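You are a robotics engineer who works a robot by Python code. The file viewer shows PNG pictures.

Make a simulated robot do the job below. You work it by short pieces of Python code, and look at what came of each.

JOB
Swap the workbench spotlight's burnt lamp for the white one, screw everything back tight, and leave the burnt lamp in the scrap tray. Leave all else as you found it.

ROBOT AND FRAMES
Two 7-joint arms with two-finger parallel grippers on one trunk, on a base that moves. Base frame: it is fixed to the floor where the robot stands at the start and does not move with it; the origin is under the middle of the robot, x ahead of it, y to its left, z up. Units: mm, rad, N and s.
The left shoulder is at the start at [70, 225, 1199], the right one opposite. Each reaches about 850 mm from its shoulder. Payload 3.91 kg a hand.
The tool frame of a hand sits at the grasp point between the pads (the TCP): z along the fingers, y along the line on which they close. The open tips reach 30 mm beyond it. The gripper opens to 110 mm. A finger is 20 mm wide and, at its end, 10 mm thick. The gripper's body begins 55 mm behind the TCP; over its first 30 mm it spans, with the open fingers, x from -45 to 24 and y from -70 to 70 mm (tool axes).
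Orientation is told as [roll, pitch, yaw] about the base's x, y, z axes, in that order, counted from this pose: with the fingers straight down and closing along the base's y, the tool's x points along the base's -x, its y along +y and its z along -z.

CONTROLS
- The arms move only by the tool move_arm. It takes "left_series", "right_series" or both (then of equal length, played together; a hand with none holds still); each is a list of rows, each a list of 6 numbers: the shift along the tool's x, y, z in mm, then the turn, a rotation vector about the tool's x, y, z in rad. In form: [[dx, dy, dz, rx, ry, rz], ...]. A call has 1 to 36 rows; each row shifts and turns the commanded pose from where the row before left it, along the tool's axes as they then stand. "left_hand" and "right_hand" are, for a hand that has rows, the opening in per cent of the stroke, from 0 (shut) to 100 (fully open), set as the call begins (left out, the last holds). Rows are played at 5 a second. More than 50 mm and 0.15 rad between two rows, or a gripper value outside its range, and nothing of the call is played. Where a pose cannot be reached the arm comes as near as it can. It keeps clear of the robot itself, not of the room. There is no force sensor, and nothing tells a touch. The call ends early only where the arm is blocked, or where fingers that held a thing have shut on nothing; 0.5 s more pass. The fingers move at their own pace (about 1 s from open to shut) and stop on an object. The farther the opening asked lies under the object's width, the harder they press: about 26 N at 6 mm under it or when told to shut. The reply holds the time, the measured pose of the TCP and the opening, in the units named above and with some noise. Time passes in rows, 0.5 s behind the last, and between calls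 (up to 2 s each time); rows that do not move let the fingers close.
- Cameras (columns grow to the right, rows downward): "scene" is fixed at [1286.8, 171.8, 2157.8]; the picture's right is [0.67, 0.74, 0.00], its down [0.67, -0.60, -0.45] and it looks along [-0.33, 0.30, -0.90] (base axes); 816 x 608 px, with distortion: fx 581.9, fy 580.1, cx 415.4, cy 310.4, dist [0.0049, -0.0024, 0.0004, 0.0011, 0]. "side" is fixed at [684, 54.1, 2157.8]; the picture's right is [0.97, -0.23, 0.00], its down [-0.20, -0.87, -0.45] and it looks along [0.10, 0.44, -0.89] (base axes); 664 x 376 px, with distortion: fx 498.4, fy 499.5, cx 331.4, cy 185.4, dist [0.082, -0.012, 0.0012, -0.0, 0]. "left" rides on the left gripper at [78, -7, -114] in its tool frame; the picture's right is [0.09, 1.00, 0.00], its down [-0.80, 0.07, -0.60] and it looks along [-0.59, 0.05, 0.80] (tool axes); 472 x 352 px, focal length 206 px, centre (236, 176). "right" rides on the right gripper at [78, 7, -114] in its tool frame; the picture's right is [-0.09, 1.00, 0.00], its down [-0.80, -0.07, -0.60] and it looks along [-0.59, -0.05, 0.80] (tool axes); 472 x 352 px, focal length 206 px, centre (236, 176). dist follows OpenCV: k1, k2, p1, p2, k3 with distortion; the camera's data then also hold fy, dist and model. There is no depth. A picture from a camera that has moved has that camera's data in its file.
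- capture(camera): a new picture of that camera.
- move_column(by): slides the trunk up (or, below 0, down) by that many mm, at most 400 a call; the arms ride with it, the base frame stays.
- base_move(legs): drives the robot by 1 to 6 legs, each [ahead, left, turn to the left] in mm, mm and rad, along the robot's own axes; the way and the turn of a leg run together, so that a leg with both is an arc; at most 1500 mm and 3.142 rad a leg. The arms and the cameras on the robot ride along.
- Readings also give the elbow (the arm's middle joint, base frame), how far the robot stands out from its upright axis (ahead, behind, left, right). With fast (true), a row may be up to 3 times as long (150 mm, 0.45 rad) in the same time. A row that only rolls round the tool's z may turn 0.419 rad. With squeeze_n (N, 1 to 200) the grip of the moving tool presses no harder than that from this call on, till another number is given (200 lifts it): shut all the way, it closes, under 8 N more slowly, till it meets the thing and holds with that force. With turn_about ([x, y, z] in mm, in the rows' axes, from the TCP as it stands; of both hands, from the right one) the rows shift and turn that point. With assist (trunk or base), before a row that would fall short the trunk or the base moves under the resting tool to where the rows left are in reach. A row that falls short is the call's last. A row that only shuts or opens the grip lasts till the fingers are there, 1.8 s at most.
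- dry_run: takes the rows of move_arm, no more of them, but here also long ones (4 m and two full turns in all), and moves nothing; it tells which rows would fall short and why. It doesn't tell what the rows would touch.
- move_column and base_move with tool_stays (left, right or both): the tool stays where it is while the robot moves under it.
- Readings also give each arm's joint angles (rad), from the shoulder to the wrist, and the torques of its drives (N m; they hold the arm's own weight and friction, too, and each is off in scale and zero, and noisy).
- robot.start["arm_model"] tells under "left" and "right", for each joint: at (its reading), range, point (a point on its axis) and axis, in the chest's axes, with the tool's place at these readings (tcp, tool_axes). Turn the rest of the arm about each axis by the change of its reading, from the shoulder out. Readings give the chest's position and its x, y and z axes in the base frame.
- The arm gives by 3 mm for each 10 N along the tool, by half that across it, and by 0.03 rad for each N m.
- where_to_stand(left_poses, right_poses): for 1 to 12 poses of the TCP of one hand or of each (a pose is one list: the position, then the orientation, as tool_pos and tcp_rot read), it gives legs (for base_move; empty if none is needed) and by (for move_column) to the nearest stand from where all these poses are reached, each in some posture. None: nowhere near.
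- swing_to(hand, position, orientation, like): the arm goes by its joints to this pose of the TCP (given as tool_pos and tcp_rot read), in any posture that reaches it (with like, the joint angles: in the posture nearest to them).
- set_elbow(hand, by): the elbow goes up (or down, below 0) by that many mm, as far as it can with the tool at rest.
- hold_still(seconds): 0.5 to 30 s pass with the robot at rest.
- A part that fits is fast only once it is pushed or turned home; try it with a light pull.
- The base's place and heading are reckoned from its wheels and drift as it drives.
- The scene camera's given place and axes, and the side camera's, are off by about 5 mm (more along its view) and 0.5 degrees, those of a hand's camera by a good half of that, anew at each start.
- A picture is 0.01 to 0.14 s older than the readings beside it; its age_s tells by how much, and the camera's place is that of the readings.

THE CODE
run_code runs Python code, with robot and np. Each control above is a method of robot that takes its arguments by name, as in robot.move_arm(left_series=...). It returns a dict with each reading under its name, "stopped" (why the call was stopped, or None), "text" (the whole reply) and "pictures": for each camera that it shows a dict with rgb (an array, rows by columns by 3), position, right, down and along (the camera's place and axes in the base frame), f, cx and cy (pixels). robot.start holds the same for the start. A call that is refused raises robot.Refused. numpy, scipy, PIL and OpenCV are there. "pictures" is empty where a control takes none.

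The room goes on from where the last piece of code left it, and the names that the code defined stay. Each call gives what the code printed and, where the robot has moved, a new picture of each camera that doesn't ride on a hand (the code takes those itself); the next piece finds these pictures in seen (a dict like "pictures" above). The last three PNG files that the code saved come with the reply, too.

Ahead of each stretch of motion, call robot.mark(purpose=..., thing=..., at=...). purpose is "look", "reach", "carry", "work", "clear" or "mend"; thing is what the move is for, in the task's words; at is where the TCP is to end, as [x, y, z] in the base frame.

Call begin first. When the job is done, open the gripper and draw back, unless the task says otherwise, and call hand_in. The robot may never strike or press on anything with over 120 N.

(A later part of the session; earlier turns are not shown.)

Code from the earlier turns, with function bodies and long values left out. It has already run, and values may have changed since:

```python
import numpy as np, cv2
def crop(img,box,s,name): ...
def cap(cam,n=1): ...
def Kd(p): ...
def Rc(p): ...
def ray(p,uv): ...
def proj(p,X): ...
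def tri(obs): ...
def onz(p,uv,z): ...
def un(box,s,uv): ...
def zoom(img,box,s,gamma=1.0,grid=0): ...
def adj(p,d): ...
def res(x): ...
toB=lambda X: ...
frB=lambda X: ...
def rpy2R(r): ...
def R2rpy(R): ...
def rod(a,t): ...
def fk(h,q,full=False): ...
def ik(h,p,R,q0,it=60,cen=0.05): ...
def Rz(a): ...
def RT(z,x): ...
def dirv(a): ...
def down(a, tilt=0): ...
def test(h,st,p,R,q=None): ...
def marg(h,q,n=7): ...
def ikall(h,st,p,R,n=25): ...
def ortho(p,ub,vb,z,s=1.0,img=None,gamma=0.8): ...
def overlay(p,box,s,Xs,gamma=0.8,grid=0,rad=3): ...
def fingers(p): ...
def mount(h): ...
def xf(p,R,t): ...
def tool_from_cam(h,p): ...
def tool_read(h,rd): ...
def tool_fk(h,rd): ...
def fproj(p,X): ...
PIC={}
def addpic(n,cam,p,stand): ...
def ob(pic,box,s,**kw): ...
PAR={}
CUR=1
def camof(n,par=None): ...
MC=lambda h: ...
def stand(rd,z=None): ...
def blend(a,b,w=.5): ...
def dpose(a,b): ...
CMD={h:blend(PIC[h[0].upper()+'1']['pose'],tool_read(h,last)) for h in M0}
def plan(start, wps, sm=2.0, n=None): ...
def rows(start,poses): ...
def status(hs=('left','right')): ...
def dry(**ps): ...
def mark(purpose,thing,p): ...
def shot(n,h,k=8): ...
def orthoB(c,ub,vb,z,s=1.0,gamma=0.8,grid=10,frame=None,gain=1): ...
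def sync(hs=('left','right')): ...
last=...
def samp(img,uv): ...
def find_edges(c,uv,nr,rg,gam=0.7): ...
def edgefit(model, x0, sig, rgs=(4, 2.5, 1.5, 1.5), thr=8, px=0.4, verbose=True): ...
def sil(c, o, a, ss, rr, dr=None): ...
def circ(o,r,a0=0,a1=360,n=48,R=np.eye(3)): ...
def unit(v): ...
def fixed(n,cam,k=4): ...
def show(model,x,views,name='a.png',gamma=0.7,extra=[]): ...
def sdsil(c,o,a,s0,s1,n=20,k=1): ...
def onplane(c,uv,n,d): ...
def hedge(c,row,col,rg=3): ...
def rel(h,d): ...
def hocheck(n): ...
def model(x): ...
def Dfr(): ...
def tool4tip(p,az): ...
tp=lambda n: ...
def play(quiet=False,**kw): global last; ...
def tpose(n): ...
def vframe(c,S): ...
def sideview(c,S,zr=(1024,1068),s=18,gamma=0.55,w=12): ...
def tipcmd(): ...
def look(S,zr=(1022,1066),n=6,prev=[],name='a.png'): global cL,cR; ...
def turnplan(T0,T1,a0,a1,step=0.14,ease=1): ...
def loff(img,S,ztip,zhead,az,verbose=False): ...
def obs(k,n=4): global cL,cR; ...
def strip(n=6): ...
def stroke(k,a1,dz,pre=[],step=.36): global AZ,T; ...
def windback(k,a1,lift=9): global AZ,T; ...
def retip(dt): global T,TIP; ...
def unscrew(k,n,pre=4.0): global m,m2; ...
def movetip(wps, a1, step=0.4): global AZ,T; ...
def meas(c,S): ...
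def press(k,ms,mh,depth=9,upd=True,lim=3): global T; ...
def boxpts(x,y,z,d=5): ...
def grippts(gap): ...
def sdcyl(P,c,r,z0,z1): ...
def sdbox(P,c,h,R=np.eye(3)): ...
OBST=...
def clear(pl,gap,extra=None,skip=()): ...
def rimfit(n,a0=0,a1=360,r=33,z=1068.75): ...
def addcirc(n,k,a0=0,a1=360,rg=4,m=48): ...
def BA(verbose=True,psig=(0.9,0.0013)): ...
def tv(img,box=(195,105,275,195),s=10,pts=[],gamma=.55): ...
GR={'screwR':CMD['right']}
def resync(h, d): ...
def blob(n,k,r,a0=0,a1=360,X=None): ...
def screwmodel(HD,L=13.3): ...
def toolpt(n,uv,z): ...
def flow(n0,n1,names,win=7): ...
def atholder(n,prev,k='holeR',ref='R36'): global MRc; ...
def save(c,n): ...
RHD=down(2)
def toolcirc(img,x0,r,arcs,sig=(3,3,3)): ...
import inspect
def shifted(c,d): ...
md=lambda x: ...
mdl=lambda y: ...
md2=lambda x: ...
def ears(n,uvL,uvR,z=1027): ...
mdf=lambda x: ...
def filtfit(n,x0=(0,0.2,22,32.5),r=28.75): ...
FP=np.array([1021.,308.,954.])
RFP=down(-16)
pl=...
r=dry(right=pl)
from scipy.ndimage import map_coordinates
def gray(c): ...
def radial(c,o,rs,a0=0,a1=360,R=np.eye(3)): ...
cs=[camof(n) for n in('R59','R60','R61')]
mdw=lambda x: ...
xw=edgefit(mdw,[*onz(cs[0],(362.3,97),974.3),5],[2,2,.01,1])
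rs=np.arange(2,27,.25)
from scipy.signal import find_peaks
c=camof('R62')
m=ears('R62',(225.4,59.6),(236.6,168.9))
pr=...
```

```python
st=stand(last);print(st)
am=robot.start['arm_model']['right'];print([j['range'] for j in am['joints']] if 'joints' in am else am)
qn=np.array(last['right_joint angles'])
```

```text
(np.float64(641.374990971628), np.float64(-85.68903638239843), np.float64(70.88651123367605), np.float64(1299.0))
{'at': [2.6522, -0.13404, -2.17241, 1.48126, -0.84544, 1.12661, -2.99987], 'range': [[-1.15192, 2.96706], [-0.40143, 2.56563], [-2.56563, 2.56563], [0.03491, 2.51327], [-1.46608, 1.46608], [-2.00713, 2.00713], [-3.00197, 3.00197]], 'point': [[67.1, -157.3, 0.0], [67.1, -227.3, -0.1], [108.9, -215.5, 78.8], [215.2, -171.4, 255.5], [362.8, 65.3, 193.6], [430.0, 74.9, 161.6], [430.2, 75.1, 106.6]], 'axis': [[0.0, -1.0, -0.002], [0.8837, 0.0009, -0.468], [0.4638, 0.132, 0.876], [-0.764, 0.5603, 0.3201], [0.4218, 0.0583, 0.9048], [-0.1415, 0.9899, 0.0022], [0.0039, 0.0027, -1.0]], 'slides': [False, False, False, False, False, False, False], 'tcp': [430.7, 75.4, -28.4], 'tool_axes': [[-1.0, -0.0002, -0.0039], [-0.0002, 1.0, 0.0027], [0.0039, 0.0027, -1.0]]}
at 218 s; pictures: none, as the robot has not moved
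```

```python
for zc in (1299,1220):
  for t in (30,45,55):
    for phi in (120,135,150,165,180):
        R=down(phi+180,-t);p=np.array([388,312,946.])-R[:,2]*25
        q,e,el=test('right',(st[0],st[1],st[2],zc),p,R,qn)
        print(zc,t,phi,q.round(2),e,el)
```

```text
1299 30 120 [ 0.61 -0.4  -1.32  1.17 -0.74 -1.29 -1.8 ] 97.0 [ 802.   96. 1081.]
1299 30 135 [ 0.81 -0.4  -1.36  1.14 -1.01 -0.98 -1.68] 85.8 [ 815.  134. 1117.]
1299 30 150 [ 1.02 -0.4  -1.48  1.11 -1.04 -0.62 -1.71] 72.0 [ 825.  165. 1161.]
1299 30 165 [ 1.17 -0.4  -1.57  1.05 -1.02 -0.3  -1.85] 75.2 [ 831.  181. 1195.]
1299 30 180 [ 1.3  -0.4  -1.68  0.96 -0.99  0.01 -2.02] 102.5 [ 834.  191. 1225.]
1299 45 120 [ 0.78 -0.38 -1.64  1.35 -0.38 -1.13 -1.73] 0.0 [ 816.  126. 1106.]
1299 45 135 [ 0.85 -0.31 -1.59  1.39 -0.53 -0.89 -1.8 ] 0.0 [ 841.  138. 1114.]
1299 45 150 [ 0.96 -0.28 -1.59  1.36 -0.64 -0.6  -1.86] 0.0 [ 857.  156. 1137.]
1299 45 165 [ 1.09 -0.29 -1.64  1.28 -0.69 -0.27 -1.95] 0.0 [ 860.  173. 1168.]
1299 45 180 [ 1.22 -0.36 -1.72  1.12 -0.71  0.08 -2.07] 0.0 [ 845.  186. 1202.]
1299 55 120 [ 0.87 -0.34 -1.86  1.41  0.   -1.08 -1.82] 0.0 [ 833.  138. 1116.]
1299 55 135 [ 0.87 -0.23 -1.76  1.47 -0.15 -0.82 -1.95] 0.0 [ 867.  138. 1111.]
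1299 55 150 [ 0.93 -0.18 -1.7   1.45 -0.33 -0.53 -1.99] 0.0 [ 885.  148. 1124.]
1299 55 165 [ 1.03 -0.19 -1.69  1.35 -0.45 -0.21 -2.05] 0.0 [ 888.  164. 1149.]
1299 55 180 [ 1.15 -0.26 -1.75  1.18 -0.52  0.15 -2.12] 0.0 [ 871.  180. 1181.]
1220 30 120 [ 1.43 -0.4  -1.55  1.2  -1.31 -0.58 -0.68] 177.5 [ 837.  199. 1182.]
1220 30 135 [ 1.43 -0.4  -1.55  1.23 -1.18 -0.46 -1.01] 123.9 [ 837.  199. 1183.]
1220 30 150 [ 1.47 -0.4  -1.58  1.23 -1.08 -0.27 -1.29] 88.2 [ 837.  200. 1194.]
1220 30 165 [ 1.53 -0.4  -1.62  1.18 -1.01 -0.04 -1.54] 75.9 [ 838.  201. 1209.]
1220 30 180 [ 1.61 -0.4  -1.7   1.09 -0.94  0.22 -1.76] 89.7 [ 838.  201. 1228.]
1220 45 120 [ 0.81 -0.4  -1.44  1.43 -0.74 -1.25 -1.55] 33.1 [ 814.  134. 1037.]
1220 45 135 [ 1.05 -0.38 -1.49  1.46 -0.88 -0.88 -1.43] 0.0 [ 832.  170. 1088.]
1220 45 150 [ 1.21 -0.32 -1.55  1.46 -0.82 -0.53 -1.54] 0.0 [ 856.  187. 1124.]
1220 45 165 [ 1.32 -0.3  -1.6   1.39 -0.77 -0.21 -1.7 ] 0.0 [ 865.  196. 1151.]
1220 45 180 [ 1.43 -0.34 -1.67  1.26 -0.74  0.13 -1.87] 0.0 [ 856.  200. 1179.]
1220 55 120 [ 0.97 -0.37 -1.66  1.54 -0.39 -1.19 -1.57] 0.0 [ 832.  156. 1064.]
1220 55 135 [ 1.02 -0.26 -1.62  1.59 -0.46 -0.91 -1.68] 0.0 [ 866.  164. 1070.]
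1220 55 150 [ 1.1  -0.2  -1.6   1.58 -0.53 -0.58 -1.75] 0.0 [ 889.  174. 1090.]
1220 55 165 [ 1.21 -0.18 -1.62  1.49 -0.56 -0.23 -1.85] 0.0 [ 897.  185. 1117.]
1220 55 180 [ 1.32 -0.23 -1.67  1.33 -0.58  0.14 -1.95] 0.0 [ 886.  195. 1147.]
at 218 s; pictures: none, as the robot has not moved
```

```python
from scipy.optimize import minimize
RINGS=np.array([10.55,15.1,19.7])
def ringfit(c,x0,R=np.eye(3),fixz=False,rings=RINGS,a0=0,a1=360):
    g=gray(c)
    def sc(x,w):
        s=0
        for r in rings:
            v=[map_coordinates(g,fproj(c,circ(x,r+d,a0,a1,90,R))[:,::-1].T,order=3 if w<1.2 else 1,prefilter=False).mean() for d in(-w,0,w)]
            s+=v[1]-(v[0]+v[2])/2
        return s
    x=np.array(x0,float)
    for w in(2.0,1.1):
        if fixz: x[:2]=minimize(lambda y:sc(np.r_[y,x[2]],w),x[:2],method='Nelder-Mead',options=dict(xatol=.005,fatol=1e-7,initial_simplex=x[:2]+np.r_[[[0,0]],np.eye(2)*.5])).x
        else: x=minimize(lambda y:sc(y,w),x,method='Nelder-Mead',options=dict(xatol=.005,fatol=1e-7,initial_simplex=x+np.r_[[[0,0,0]],np.eye(3)*.5])).x
    return x,round(float(sc(x,1.1)),3)
def lamptool(n,x0):
    ct=dict(MC('right'),avg=PIC[n]['p']['avg']);ct.pop('gr',None);ct.pop('g',None)
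    x=edgefit(lambda x:[(ct,circ(x[:3],5.5,0,360,40))],x0,[3,3,.01],verbose=False)
    x,s=ringfit(ct,x);print(n,'lamp face in tool',x,s);return x
p,R=tpose('R62');xt=lamptool('R62',R.T@(np.array([822.5,298.6,1045.5])-p));print(p+R@xt)
for n in('R59','R60','R61'):
    pp,RR=tpose(n);xx=lamptool(n,RR.T@(xw[:3]-pp));print(pp+RR@xx)
d=np.array([822.5,298.6,1062.5])-p;print(d)
tg=CMD['right'][0]+d*[.7,.6,1]
mark('reach','burnt lamp',tg)
play(right=plan(CMD['right'],[(tg,RHD,12)],1.5),right_gap=64)
c=shot('R63','right');cl=shot('L63','left');lamptool('R63',[0,0,17])
save(zoom(c['avg'],(165,50,305,200),7,0.6,10),'a.png');save(zoom(cl['avg'],(85,100,165,180),12,0.6,10),'b.png')
```

```text
R62 lamp face in tool [ 2.82 -2.32 50.63] -0.762
[ 822.43  298.66 1045.84]
R59 lamp face in tool [42.31 67.17 -7.37] -0.949
[1000.83  383.27  974.31]
R60 lamp face in tool [ 40.41  66.43 -19.99] -0.957
[1000.89  382.11  973.82]
R61 lamp face in tool [ 40.58  66.77 -20.35] -0.962
[1001.03  382.63  974.05]
[ -2.55  -2.65 -33.97]
right cmd [ 820.92  299.81 1062.03] read-cmd [ 0.13 -0.05  0.67  3.    0.11  1.11] gap 64.6 
   q [ 2.03  0.34 -1.99  1.89 -1.19  0.32 -1.99] tau [11.56  1.97  4.65 -3.86  0.   -0.33 -0.12] elbow [1039.  123. 1420.] chest z 1299.0
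   [' [5.061, -1.222]']
R63 cam-cmd [ 1.31  1.26 -0.19  2.9   0.68  1.16] read-cmd [ 0.13 -0.05  0.67  3.    0.11  1.11]
L63 cam-cmd [-1.32 -0.07  0.33 -4.11 -0.05 -0.33] read-cmd [-0.07 -0.38  0.49 -5.59 -0.87  0.16]
R63 lamp face in tool [-0.66  0.07 17.33] -0.848
at 219 s; pictures: scene, side, a.png, b.png
```

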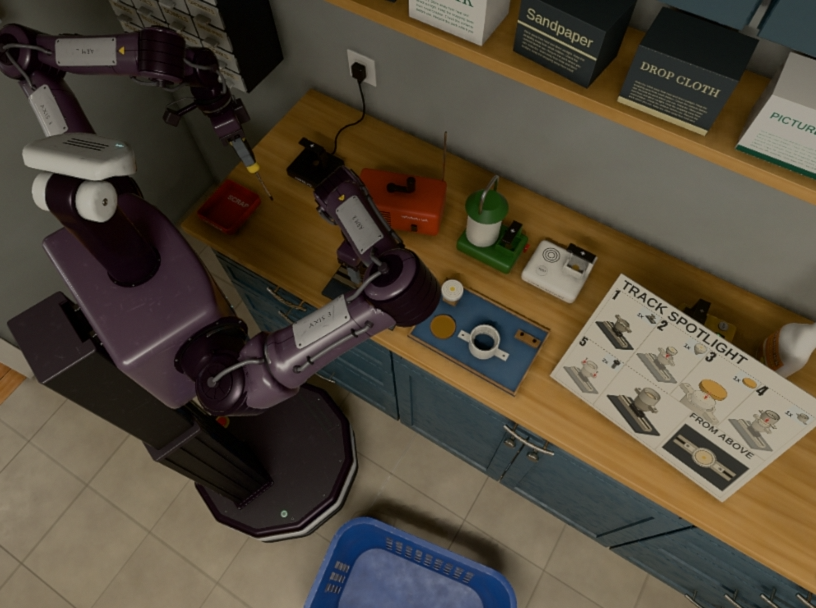

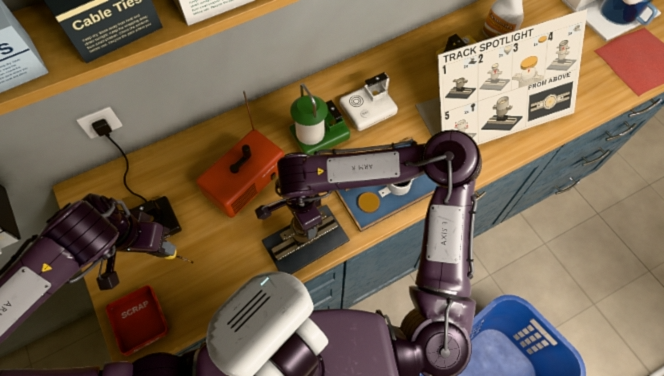

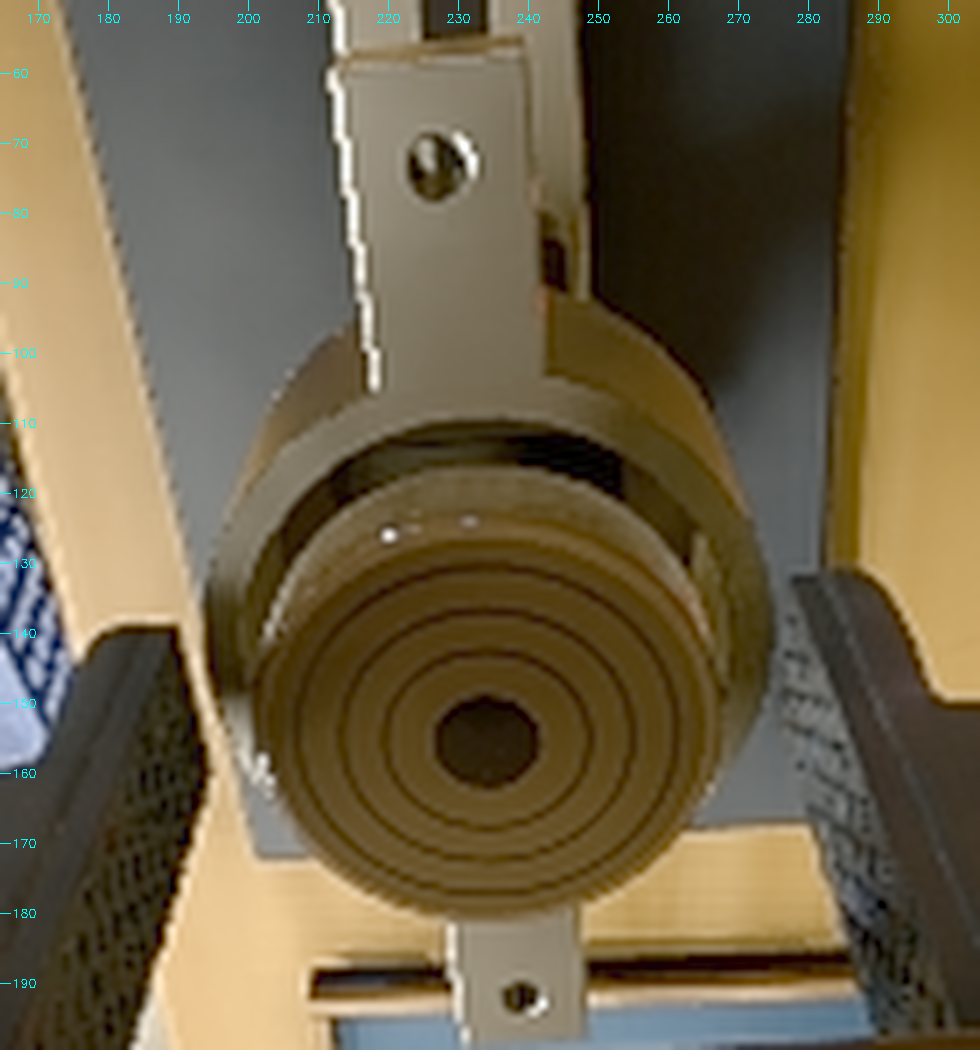

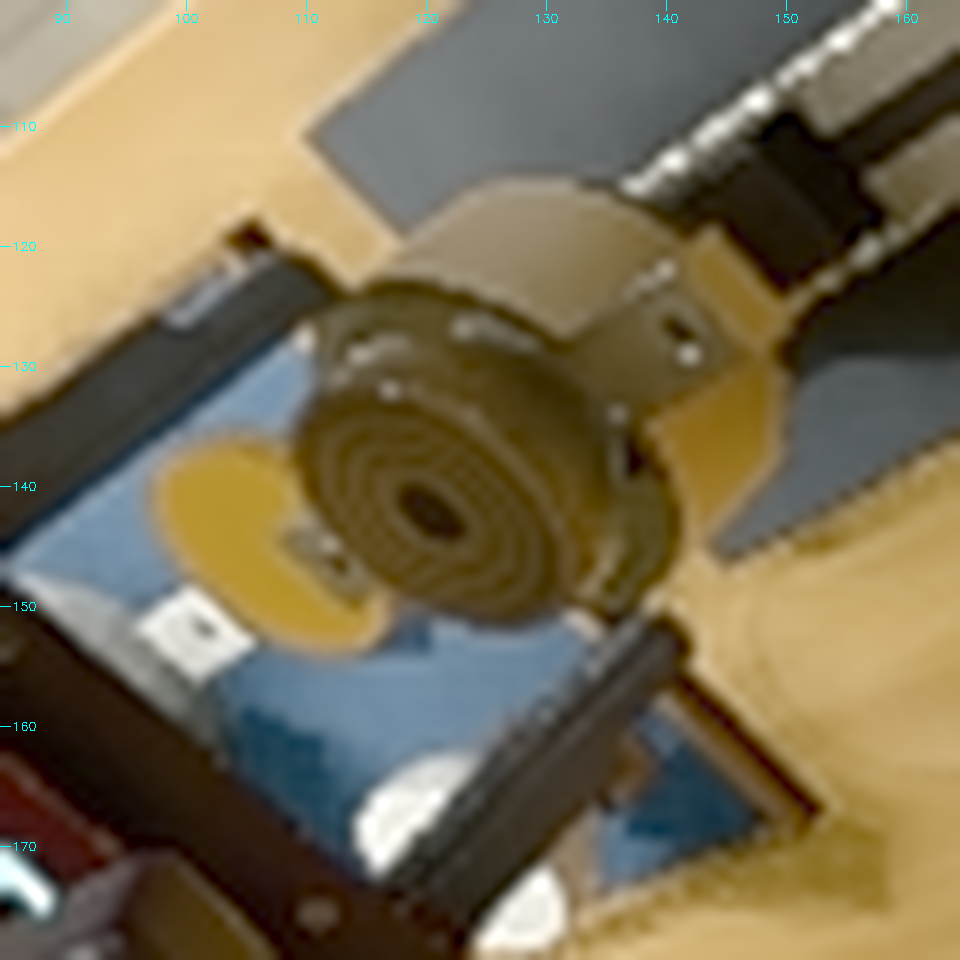

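```python
GR['lamp']=CMD['right']
play(right=[CMD['right']],right_gap=0,squeeze_n=26)
c=shot('R64','right');lamptool('R64',[0,0,17])
def track(n0,n1,uvs,win=7,guess=None):
    a,b=[PIC[n]['p']['avg'].mean(2).astype(np.uint8) for n in(n0,n1)];u0=np.float32(uvs)
    u,s,e=cv2.calcOpticalFlowPyrLK(a,b,u0,np.float32(u0 if guess is None else guess).copy(),winSize=(2*win+1,)*2,maxLevel=1,flags=cv2.OPTFLOW_USE_INITIAL_FLOW);return u.astype(float)
H63=[(227.6,73.2),(239.2,192.1)]
print(track('R63','R64',H63)-H63)
mark('work','burnt lamp: pull it out of its socket',CMD['right'][0]+[0,0,60])
play(right=plan(CMD['right'],[(CMD['right'][0]+[0,0,4],None,1.5)],1))
c=shot('R65','right');cl=shot('L65','left');lamptool('R65',[0,0,17])
print(track('R63','R65',H63)-H63)
LP=[(141.4,128.2),(110,110.5),(120.5,142),(128,114.5),(152,167)]
print(track('L63','L65',LP,4)-LP)
save(zoom(c['avg'],(165,50,305,200),7,0.6,10),'a.png');save(zoom(cl['avg'],(85,100,165,180),12,0.6,10),'b.png')
```

```text
right cmd [ 820.92  299.81 1062.03] read-cmd [ 1.6  -1.43  1.77  1.    0.04  1.11] gap 48.5 
   q [ 2.03  0.34 -1.99  1.89 -1.19  0.33 -1.99] tau [11.5   1.35  4.47 -4.76  0.23 -0.56 -0.11] elbow [1039.  123. 1420.] chest z 1300.0
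   [' [5.061, -1.222]']
R64 cam-cmd [ 1.34 -2.03  0.23 -0.72  0.57 -0.8 ] read-cmd [ 1.6  -1.43  1.77  1.    0.04  1.11]
R64 lamp face in tool [-0.23  0.18 17.26] -0.802
[[ 0.1  -0.76]
 [-0.2  -0.36]]
right cmd [ 820.92  299.81 1066.03] read-cmd [ 0.3  -1.25  1.67  0.21 -6.    0.11] gap 48.5 
   q [ 2.03  0.33 -1.99  1.89 -1.2   0.33 -1.98] tau [11.78  1.55  5.05 -3.87  0.49 -0.09 -0.06] elbow [1036.  125. 1420.] chest z 1299.6
   [' [5.061, -1.222]']
R65 cam-cmd [ 0.41 -0.81  0.44  0.54 -4.7  -2.2 ] read-cmd [ 0.3  -1.25  1.67  0.21 -6.    0.11]
L65 cam-cmd [-1.54 -0.47  0.57 -3.68 -0.31 -0.22] read-cmd [-0.28 -0.74  0.79 -3.11 -2.56 -0.85]
R65 lamp face in tool [-0.25  0.18 17.28] -0.803
[[-0.55 -0.68]
 [-0.53 -2.31]]
[[ 0.08  0.02]
 [ 0.   -0.05]
 [-0.52  0.75]
 [-0.54 -0.09]
 [ 0.09  0.05]]
at 222 s; pictures: scene, side, a.png, b.png
```

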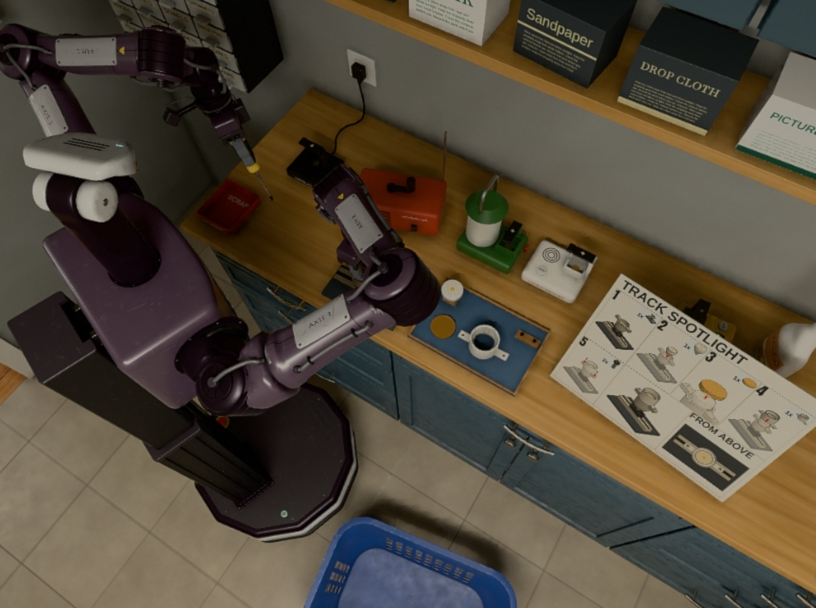

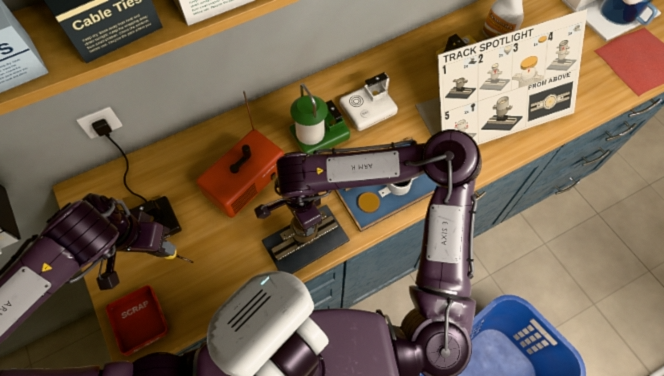

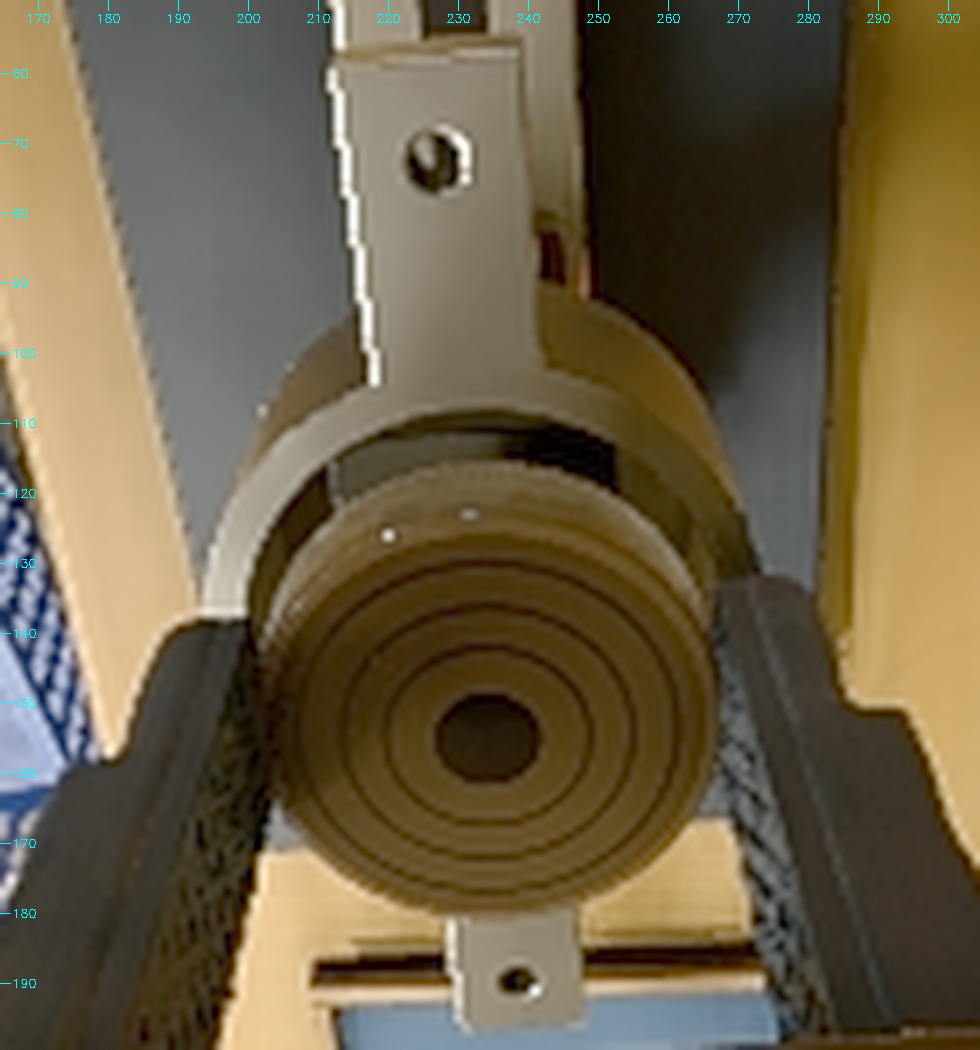

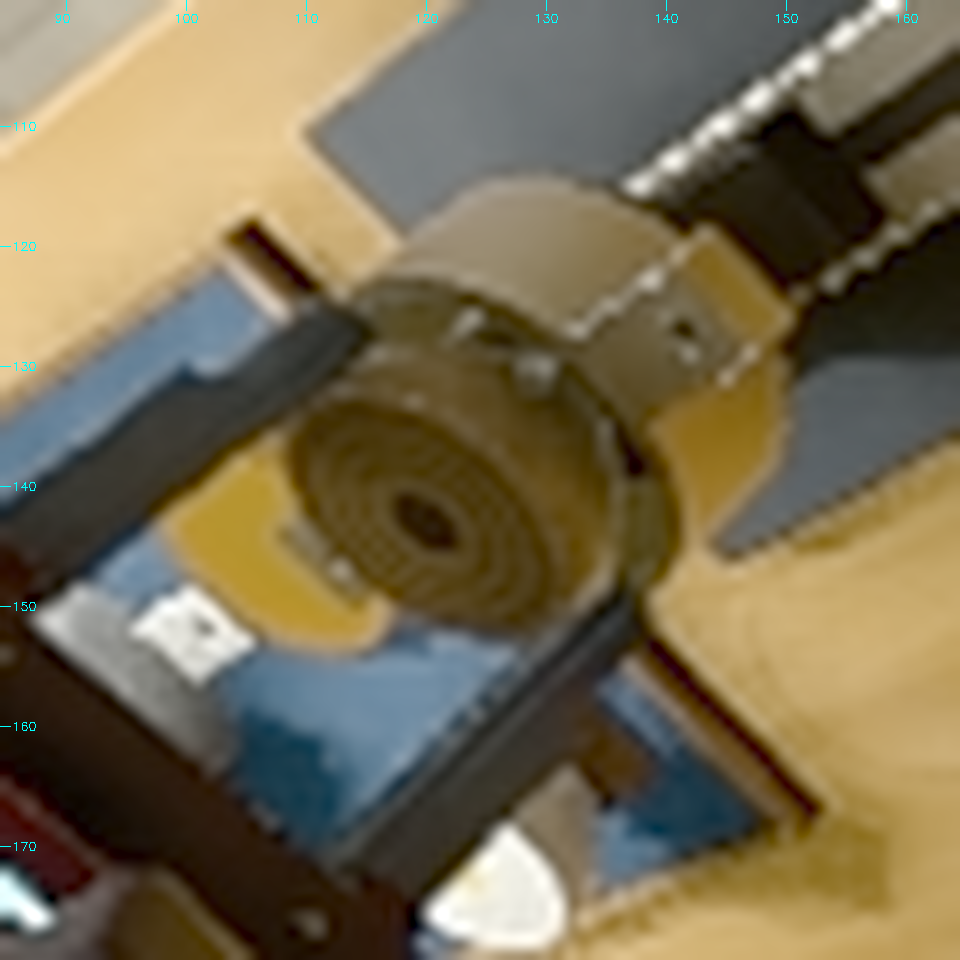

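```python
p0=CMD['right'][0]
play(right=plan(CMD['right'],[(p0+[0,0,12],None,4),(p0+[0,0,52],None,14)],1.5))
c=shot('R66','right');cl=shot('L66','left',16);lamptool('R66',[0,0,17])
print(track('L63','L66',LP,4)-LP)
save(zoom(c['avg'],(165,40,305,190),7,0.55,10),'a.png');save(zoom(cl['avg'],(75,105,155,185),13,0.55,10),'b.png')
```

```text
right cmd [ 820.92  299.81 1118.03] read-cmd [ 0.02 -1.48  0.77  0.07 -2.    0.11] gap 48.5 
   q [ 2.16  0.34 -1.97  1.89 -1.22  0.47 -1.99] tau [11.2   2.    4.48 -5.55 -0.13 -0.22 -0.11] elbow [1033.  106. 1452.] chest z 1299.7
   [' [5.061, -1.047]']
R66 cam-cmd [-0.04 -2.4  -0.39 -0.83 -1.78 -2.23] read-cmd [ 0.02 -1.48  0.77  0.07 -2.    0.11]
L66 cam-cmd [-1.49 -0.3   0.35 -3.84 -0.15 -0.27] read-cmd [-0.32 -0.52  0.49 -3.11 -2.56 -0.85]
R66 lamp face in tool [-0.24  0.2  17.28] -0.785
[[-21.95   2.96]
 [ -0.11   0.01]
 [ 28.58 -21.41]
 [ -0.45   0.01]
 [  0.04   0.07]]
at 224 s; pictures: scene, side, a.png, b.png
```

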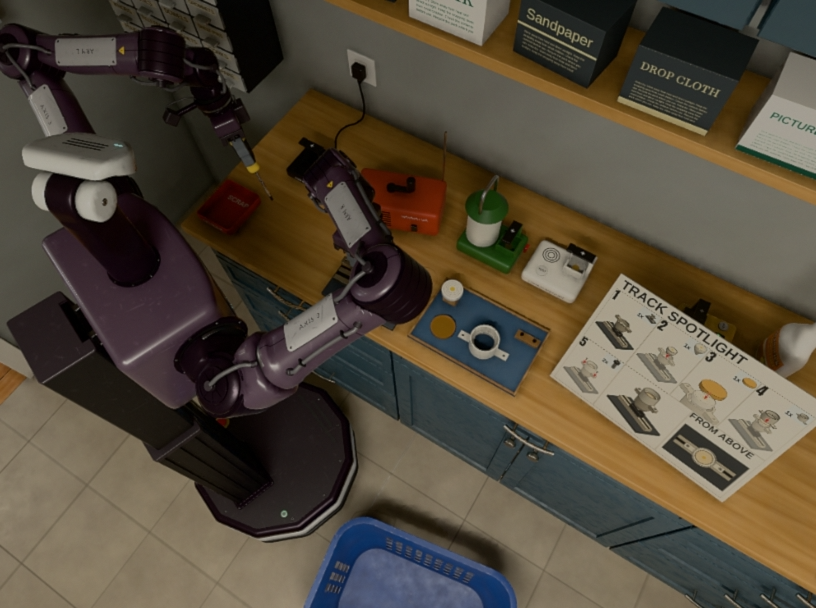

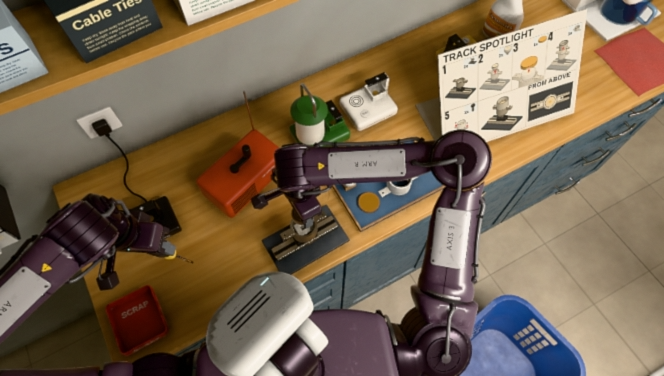

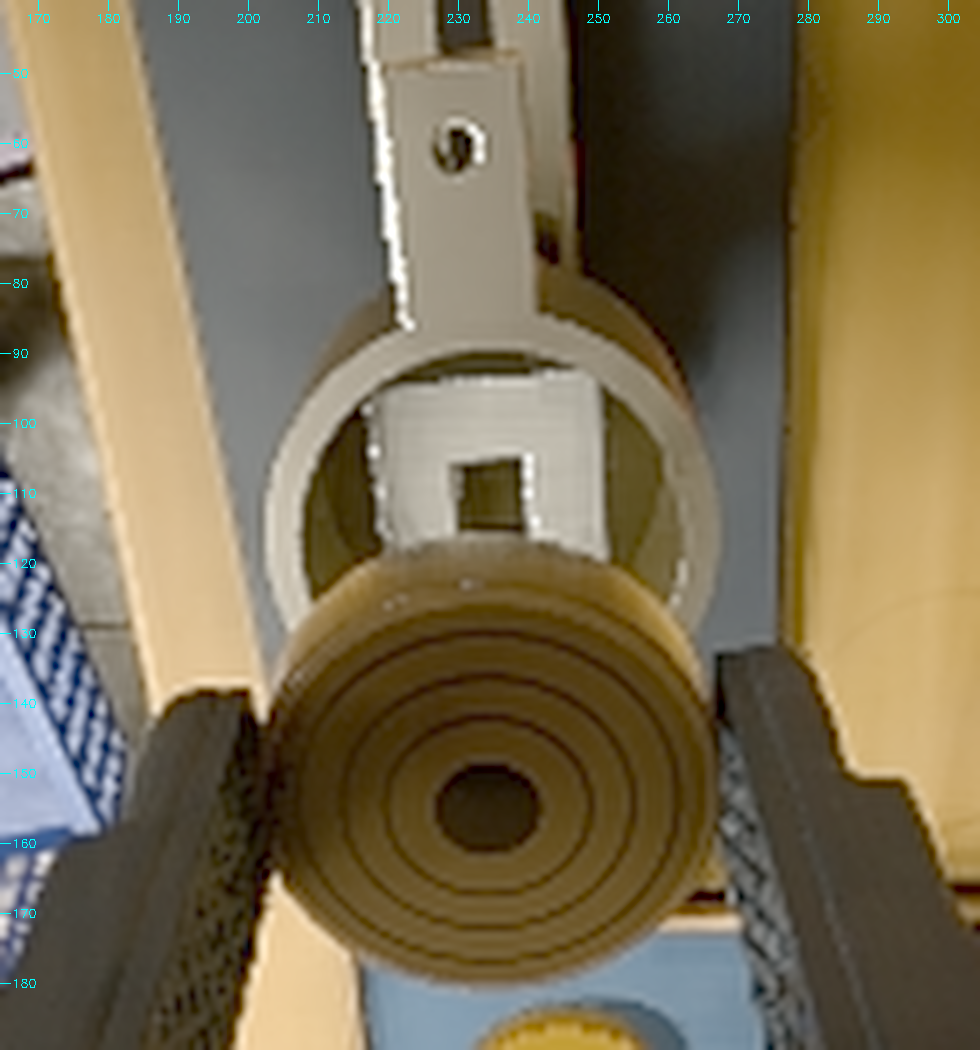

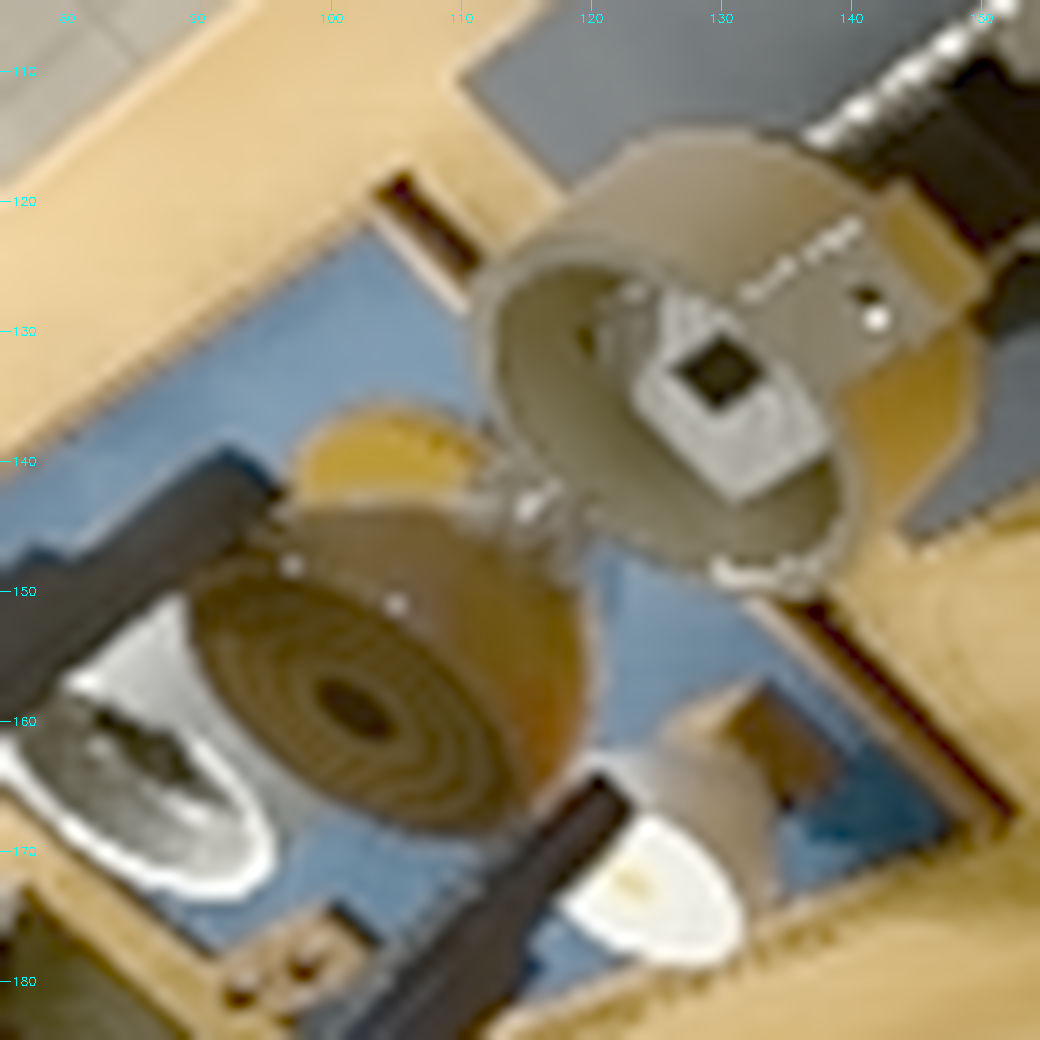

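```python
for nm,(a,b) in dict(bx=((251.3,119.5),(138.6,137.6)),).items(): pass
m=ears('R66',(229.9,60.5),(238.5,159))
for z in (1008,1012,1016):
    print(z,[onz(c,uv,z)[:2].round(1) for uv in[(216.3,93.7),(250.5,92.2),(228.7,105.6),(240.3,104.8)]],[onz(cl,uv,z)[:2].round(1) for uv in[(123,135.2),(131.2,143.6),(126.2,133.1),(129.6,136.6),(133.6,133.5),(130.2,130)]])
sd=cap('side',8);sc=cap('scene',8);addpic('D66','side',sd,CUR);addpic('S66','scene',sc,CUR)
cd,cs_=camof('D66'),camof('S66')
save(np.hstack([orthoB(k,(300,480),(220,410),916,4,0.6,20) for k in(cd,cs_)]),'a.png')
save(zoom(cl['avg'],(0,0,472,352),3,0.8,50),'b.png')
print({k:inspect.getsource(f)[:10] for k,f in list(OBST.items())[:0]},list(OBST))
```

```text
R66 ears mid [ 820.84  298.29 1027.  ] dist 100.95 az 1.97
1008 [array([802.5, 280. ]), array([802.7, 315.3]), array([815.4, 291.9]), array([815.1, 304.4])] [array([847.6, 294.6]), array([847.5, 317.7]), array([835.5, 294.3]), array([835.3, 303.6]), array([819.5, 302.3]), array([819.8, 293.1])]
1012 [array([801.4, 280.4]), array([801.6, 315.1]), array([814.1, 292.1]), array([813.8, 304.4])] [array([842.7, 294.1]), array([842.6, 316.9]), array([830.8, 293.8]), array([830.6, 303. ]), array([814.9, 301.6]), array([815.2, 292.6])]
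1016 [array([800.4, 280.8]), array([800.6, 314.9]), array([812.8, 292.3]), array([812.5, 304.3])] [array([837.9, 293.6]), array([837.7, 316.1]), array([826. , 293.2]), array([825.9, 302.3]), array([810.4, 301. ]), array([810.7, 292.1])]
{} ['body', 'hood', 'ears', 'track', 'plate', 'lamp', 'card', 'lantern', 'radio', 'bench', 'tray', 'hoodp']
at 224 s; pictures: a.png, b.png
```

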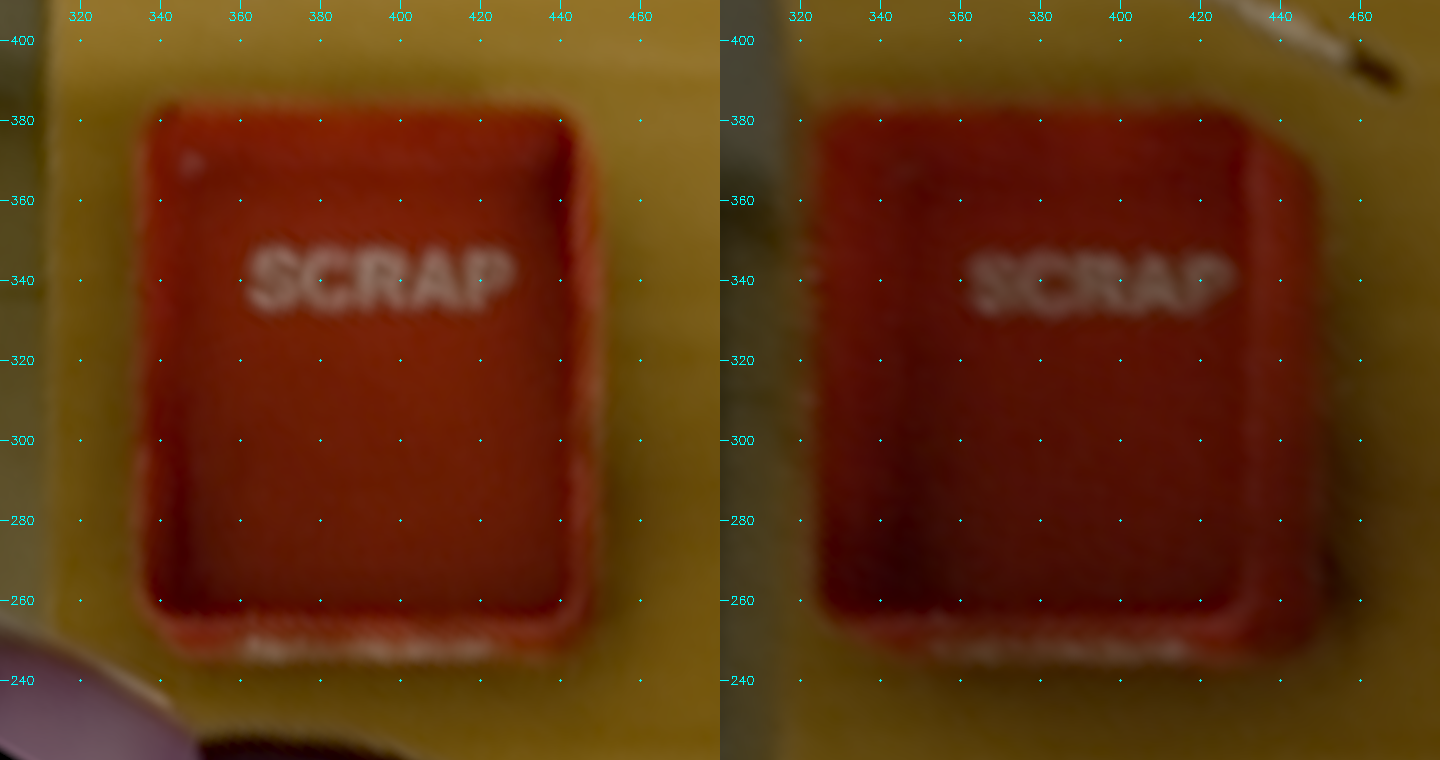

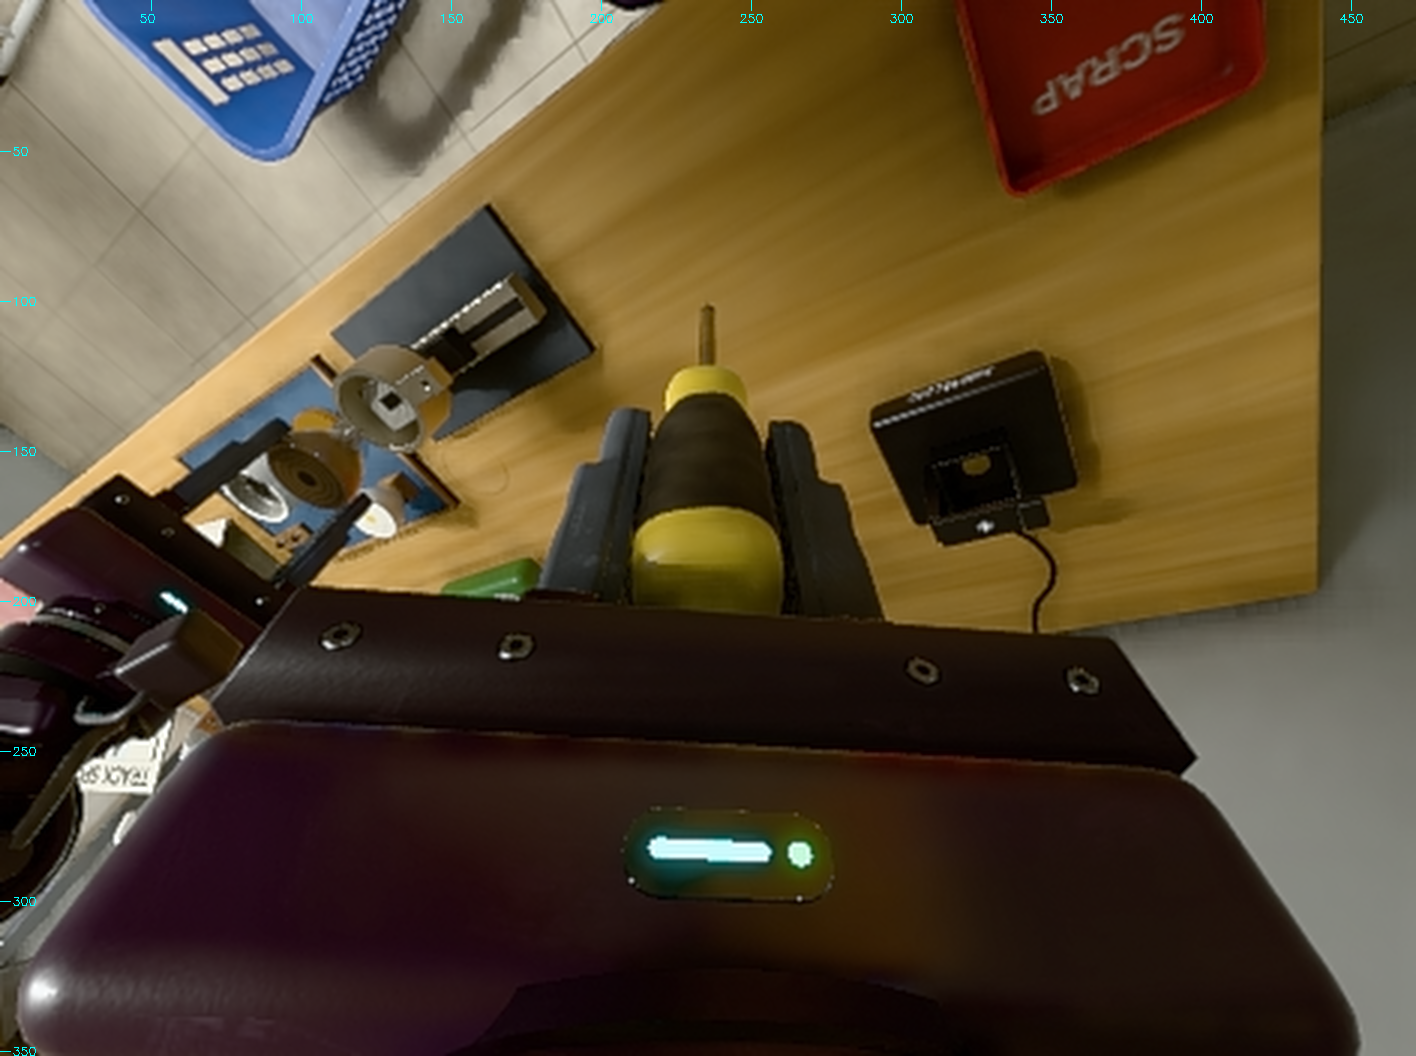

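```python
print({n:P['stand'] for n,P in PIC.items() if P['cam'] in('scene','side')},CUR,[k for k in PAR if k.startswith('st')],PAR.get('st0'))
PIC['D66']['stand']=0;PIC['S66']['stand']=0
cd,cs_=camof('D66'),camof('S66')
save(np.vstack([np.hstack([orthoB(k,(300,460),(230,400),z,3.5,0.55,20) for k in(cd,cs_,cl)]) for z in(916,942)]),'a.png')
```

```text
{'S0': 0, 'D0': 0, 'S3': 0, 'D3': 0, 'D66': 1, 'S66': 1} 1 ['st0'] [-14.17   6.84   0.01]
at 224 s; pictures: a.png
```

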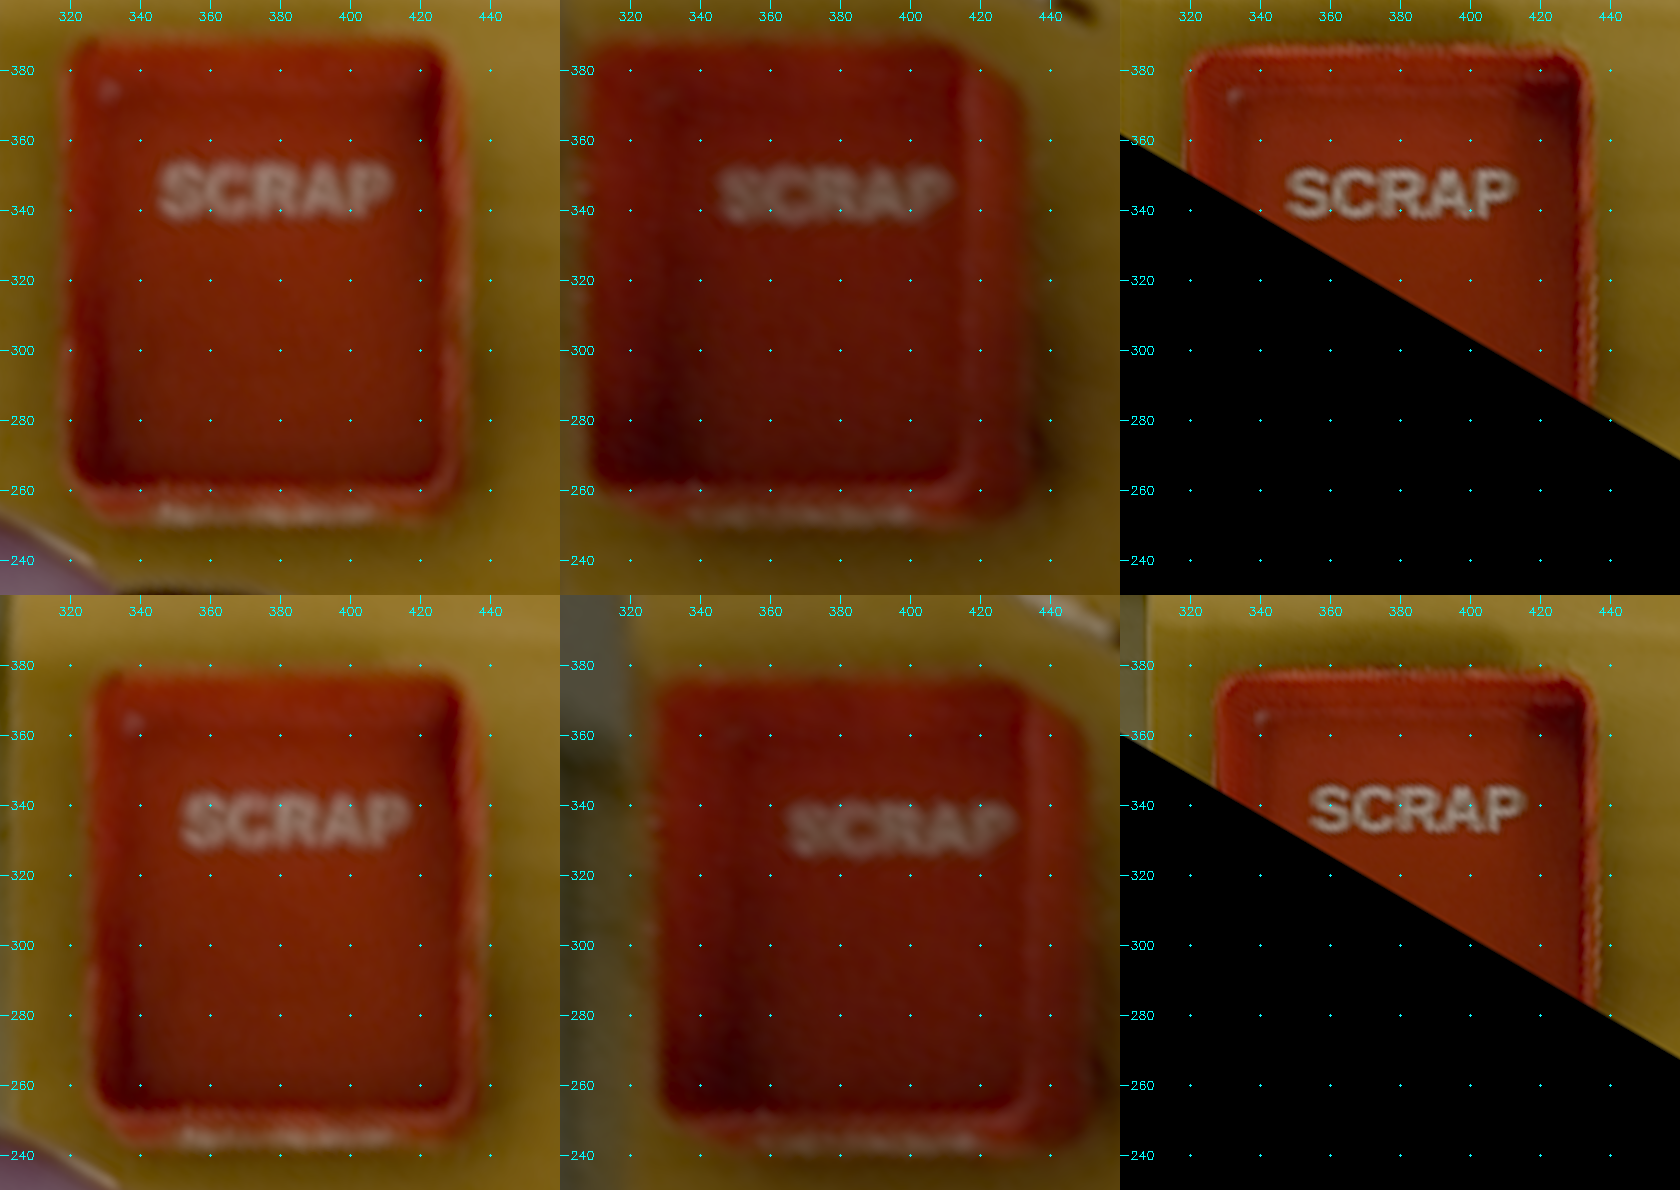

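```python
def sdbox(P,lo,hi):
    q=np.maximum(np.array(lo)-P,P-np.array(hi));return np.linalg.norm(np.maximum(q,0),axis=1)+np.minimum(q.max(1),0)
OBST['scrap']=lambda P:np.min([sdbox(P,*b) for b in[((326,249,910),(333,379,943)),((430,249,910),(437,379,943)),((326,249,910),(437,256,943)),((326,372,910),(437,379,943))]],axis=0)
OBST['charger']=lambda P:sdbox(P,(430,480,910),(560,620,1015))
LAMPP=np.vstack([circ([0,0,z],r,n=16) for z,r in[(17,25),(29,25),(38,22),(46,16),(52,9),(62,9)]])
def armpts(h,pl,q):
    st=stand(last);Rb=Rz(st[2]);o=np.array([st[0],st[1],st[3]]);out=[];Q=[];E=[]
    for p,R in pl:
        q,e,el=ik(h,Rb.T@(p-o),Rb.T@R,q);P=fk(h,q,True)[2]@Rb.T+o;out.append(P);Q.append(q);E.append(e)
    return np.array(out),np.array(Q),np.array(E)
def spheres(P,pose,gap,extra=None):
    S=[np.c_[np.linspace(P[a],P[b],12),np.full(12,r)] for a,b,r in[(1,3,65),(3,5,58),(5,6,50)]]
    G_=grippts(gap)
    if extra is not None: G_=np.vstack([G_,extra])
    return np.vstack(S+[np.c_[G_@pose[1].T+pose[0],np.zeros(len(G_))]])
from scipy.spatial.distance import cdist
SDP=np.array([[0,0,z] for z in range(0,161,8)],float)
def between(plL,plR,gapR,extraR=None):
    n=max(len(plL),len(plR));plL=plL+[plL[-1]]*(n-len(plL));plR=plR+[plR[-1]]*(n-len(plR))
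    PL,QL,EL=armpts('left',plL,last['left_joint angles']);PR,QR,ER=armpts('right',plR,last['right_joint angles']);D=[]
    for i in range(n):
        a,b=spheres(PL[i],plL[i],29,SDP),spheres(PR[i],plR[i],gapR,extraR);D.append((cdist(a[:,:3],b[:,:3])-a[:,3:]-b[:,3]).min())
    print('between',np.round(D));print('ik err',EL.max().round(1),ER.max().round(1),'qL end',QL[-1].round(2),'qR min/max',QR.min(0).round(2),QR.max(0).round(2))
    o={}
    for i in range(n):
        b=spheres(PR[i],plR[i],gapR)[:36]
        for k,f in OBST.items(): o[k]=min(o.get(k,1e9),round(float((f(b[:,:3])-b[:,3]).min())))
    print('right arm links',{k:v for k,v in o.items() if v<120})
PARK=CMD['left'];print(PARK, PARK[1][:,2])
LUP=(PARK[0]+[-10,45,125],down(55,36))
plL=plan(PARK,[(LUP[0],LUP[1],30,.09)],2)
RSC=down(325,-52);SC=np.array([404,298,960.5])
plR=plan(CMD['right'],[((770,285,1122),down(355,-12),30,.09),((660,270,1060),down(340,-38),42,.12),((520,280,1015),RSC,42,.12),((SC[0]+6,SC[1]-3,1010),RSC,36),((SC[0],SC[1],982),RSC,18)],2)
print(len(plL),len(plR));between(plL,plR,49,LAMPP);clear(plR,49,LAMPP,skip=('hood',));clear([(SC,RSC)],66,LAMPP);dry(left=plL,right=plR+plan(plR[-1],[(SC-[0,0,3],RSC)]))
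```

```text
(array([ 521.82,  319.96, 1227.81]), array([[-0.56, -0.8 ,  0.23],
       [-0.82,  0.57, -0.  ],
       [-0.13, -0.19, -0.97]])) [ 0.23 -0.   -0.97]
8 18
between [147. 147. 148. 149. 151. 155. 161. 164. 160. 155. 156. 161. 145. 128. 119. 122. 130. 133.]
ik err 39.3 0.0 qL end [ 2.97  1.28 -2.02  2.23 -1.47  0.49  2.27] qR min/max [ 0.91 -0.21 -2.01  1.49 -1.15 -0.72 -1.95] [ 2.19  0.48 -1.52  2.08 -0.43  0.5  -1.58]
Traceback (most recent call last):
  File "code101", line 35, in <module>
    print(len(plL),len(plR));between(plL,plR,49,LAMPP);clear(plR,49,LAMPP,skip=('hood',));clear([(SC,RSC)],66,LAMPP);dry(left=plL,right=plR+plan(plR[-1],[(SC-[0,0,3],RSC)]))
                             ~~~~~~~^^^^^^^^^^^^^^^^^^
  File "code101", line 28, in between
    for k,f in OBST.items(): o[k]=min(o.get(k,1e9),round(float((f(b[:,:3])-b[:,3]).min())))
                                                                ~^^^^^^^^^
  File "code58", line 12, in <lambda>
    OBST={'body':lambda P:sdcyl(P,SP,33,960,1027),'hood':lambda P:sdcyl(P,SP,33,1027,1069),'ears':lambda P:sdbox(P,SP+Z*1023.5,[61.5,9.5,7.5],Rz(2)),
                                                                                                           ~~~~~^^^^^^^^^^^^^^^^^^^^^^^^^^^^^^^^^^^^
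TypeError: sdbox() takes 3 positional arguments but 4 were given
at 224 s; pictures: none, as the robot has not moved
```

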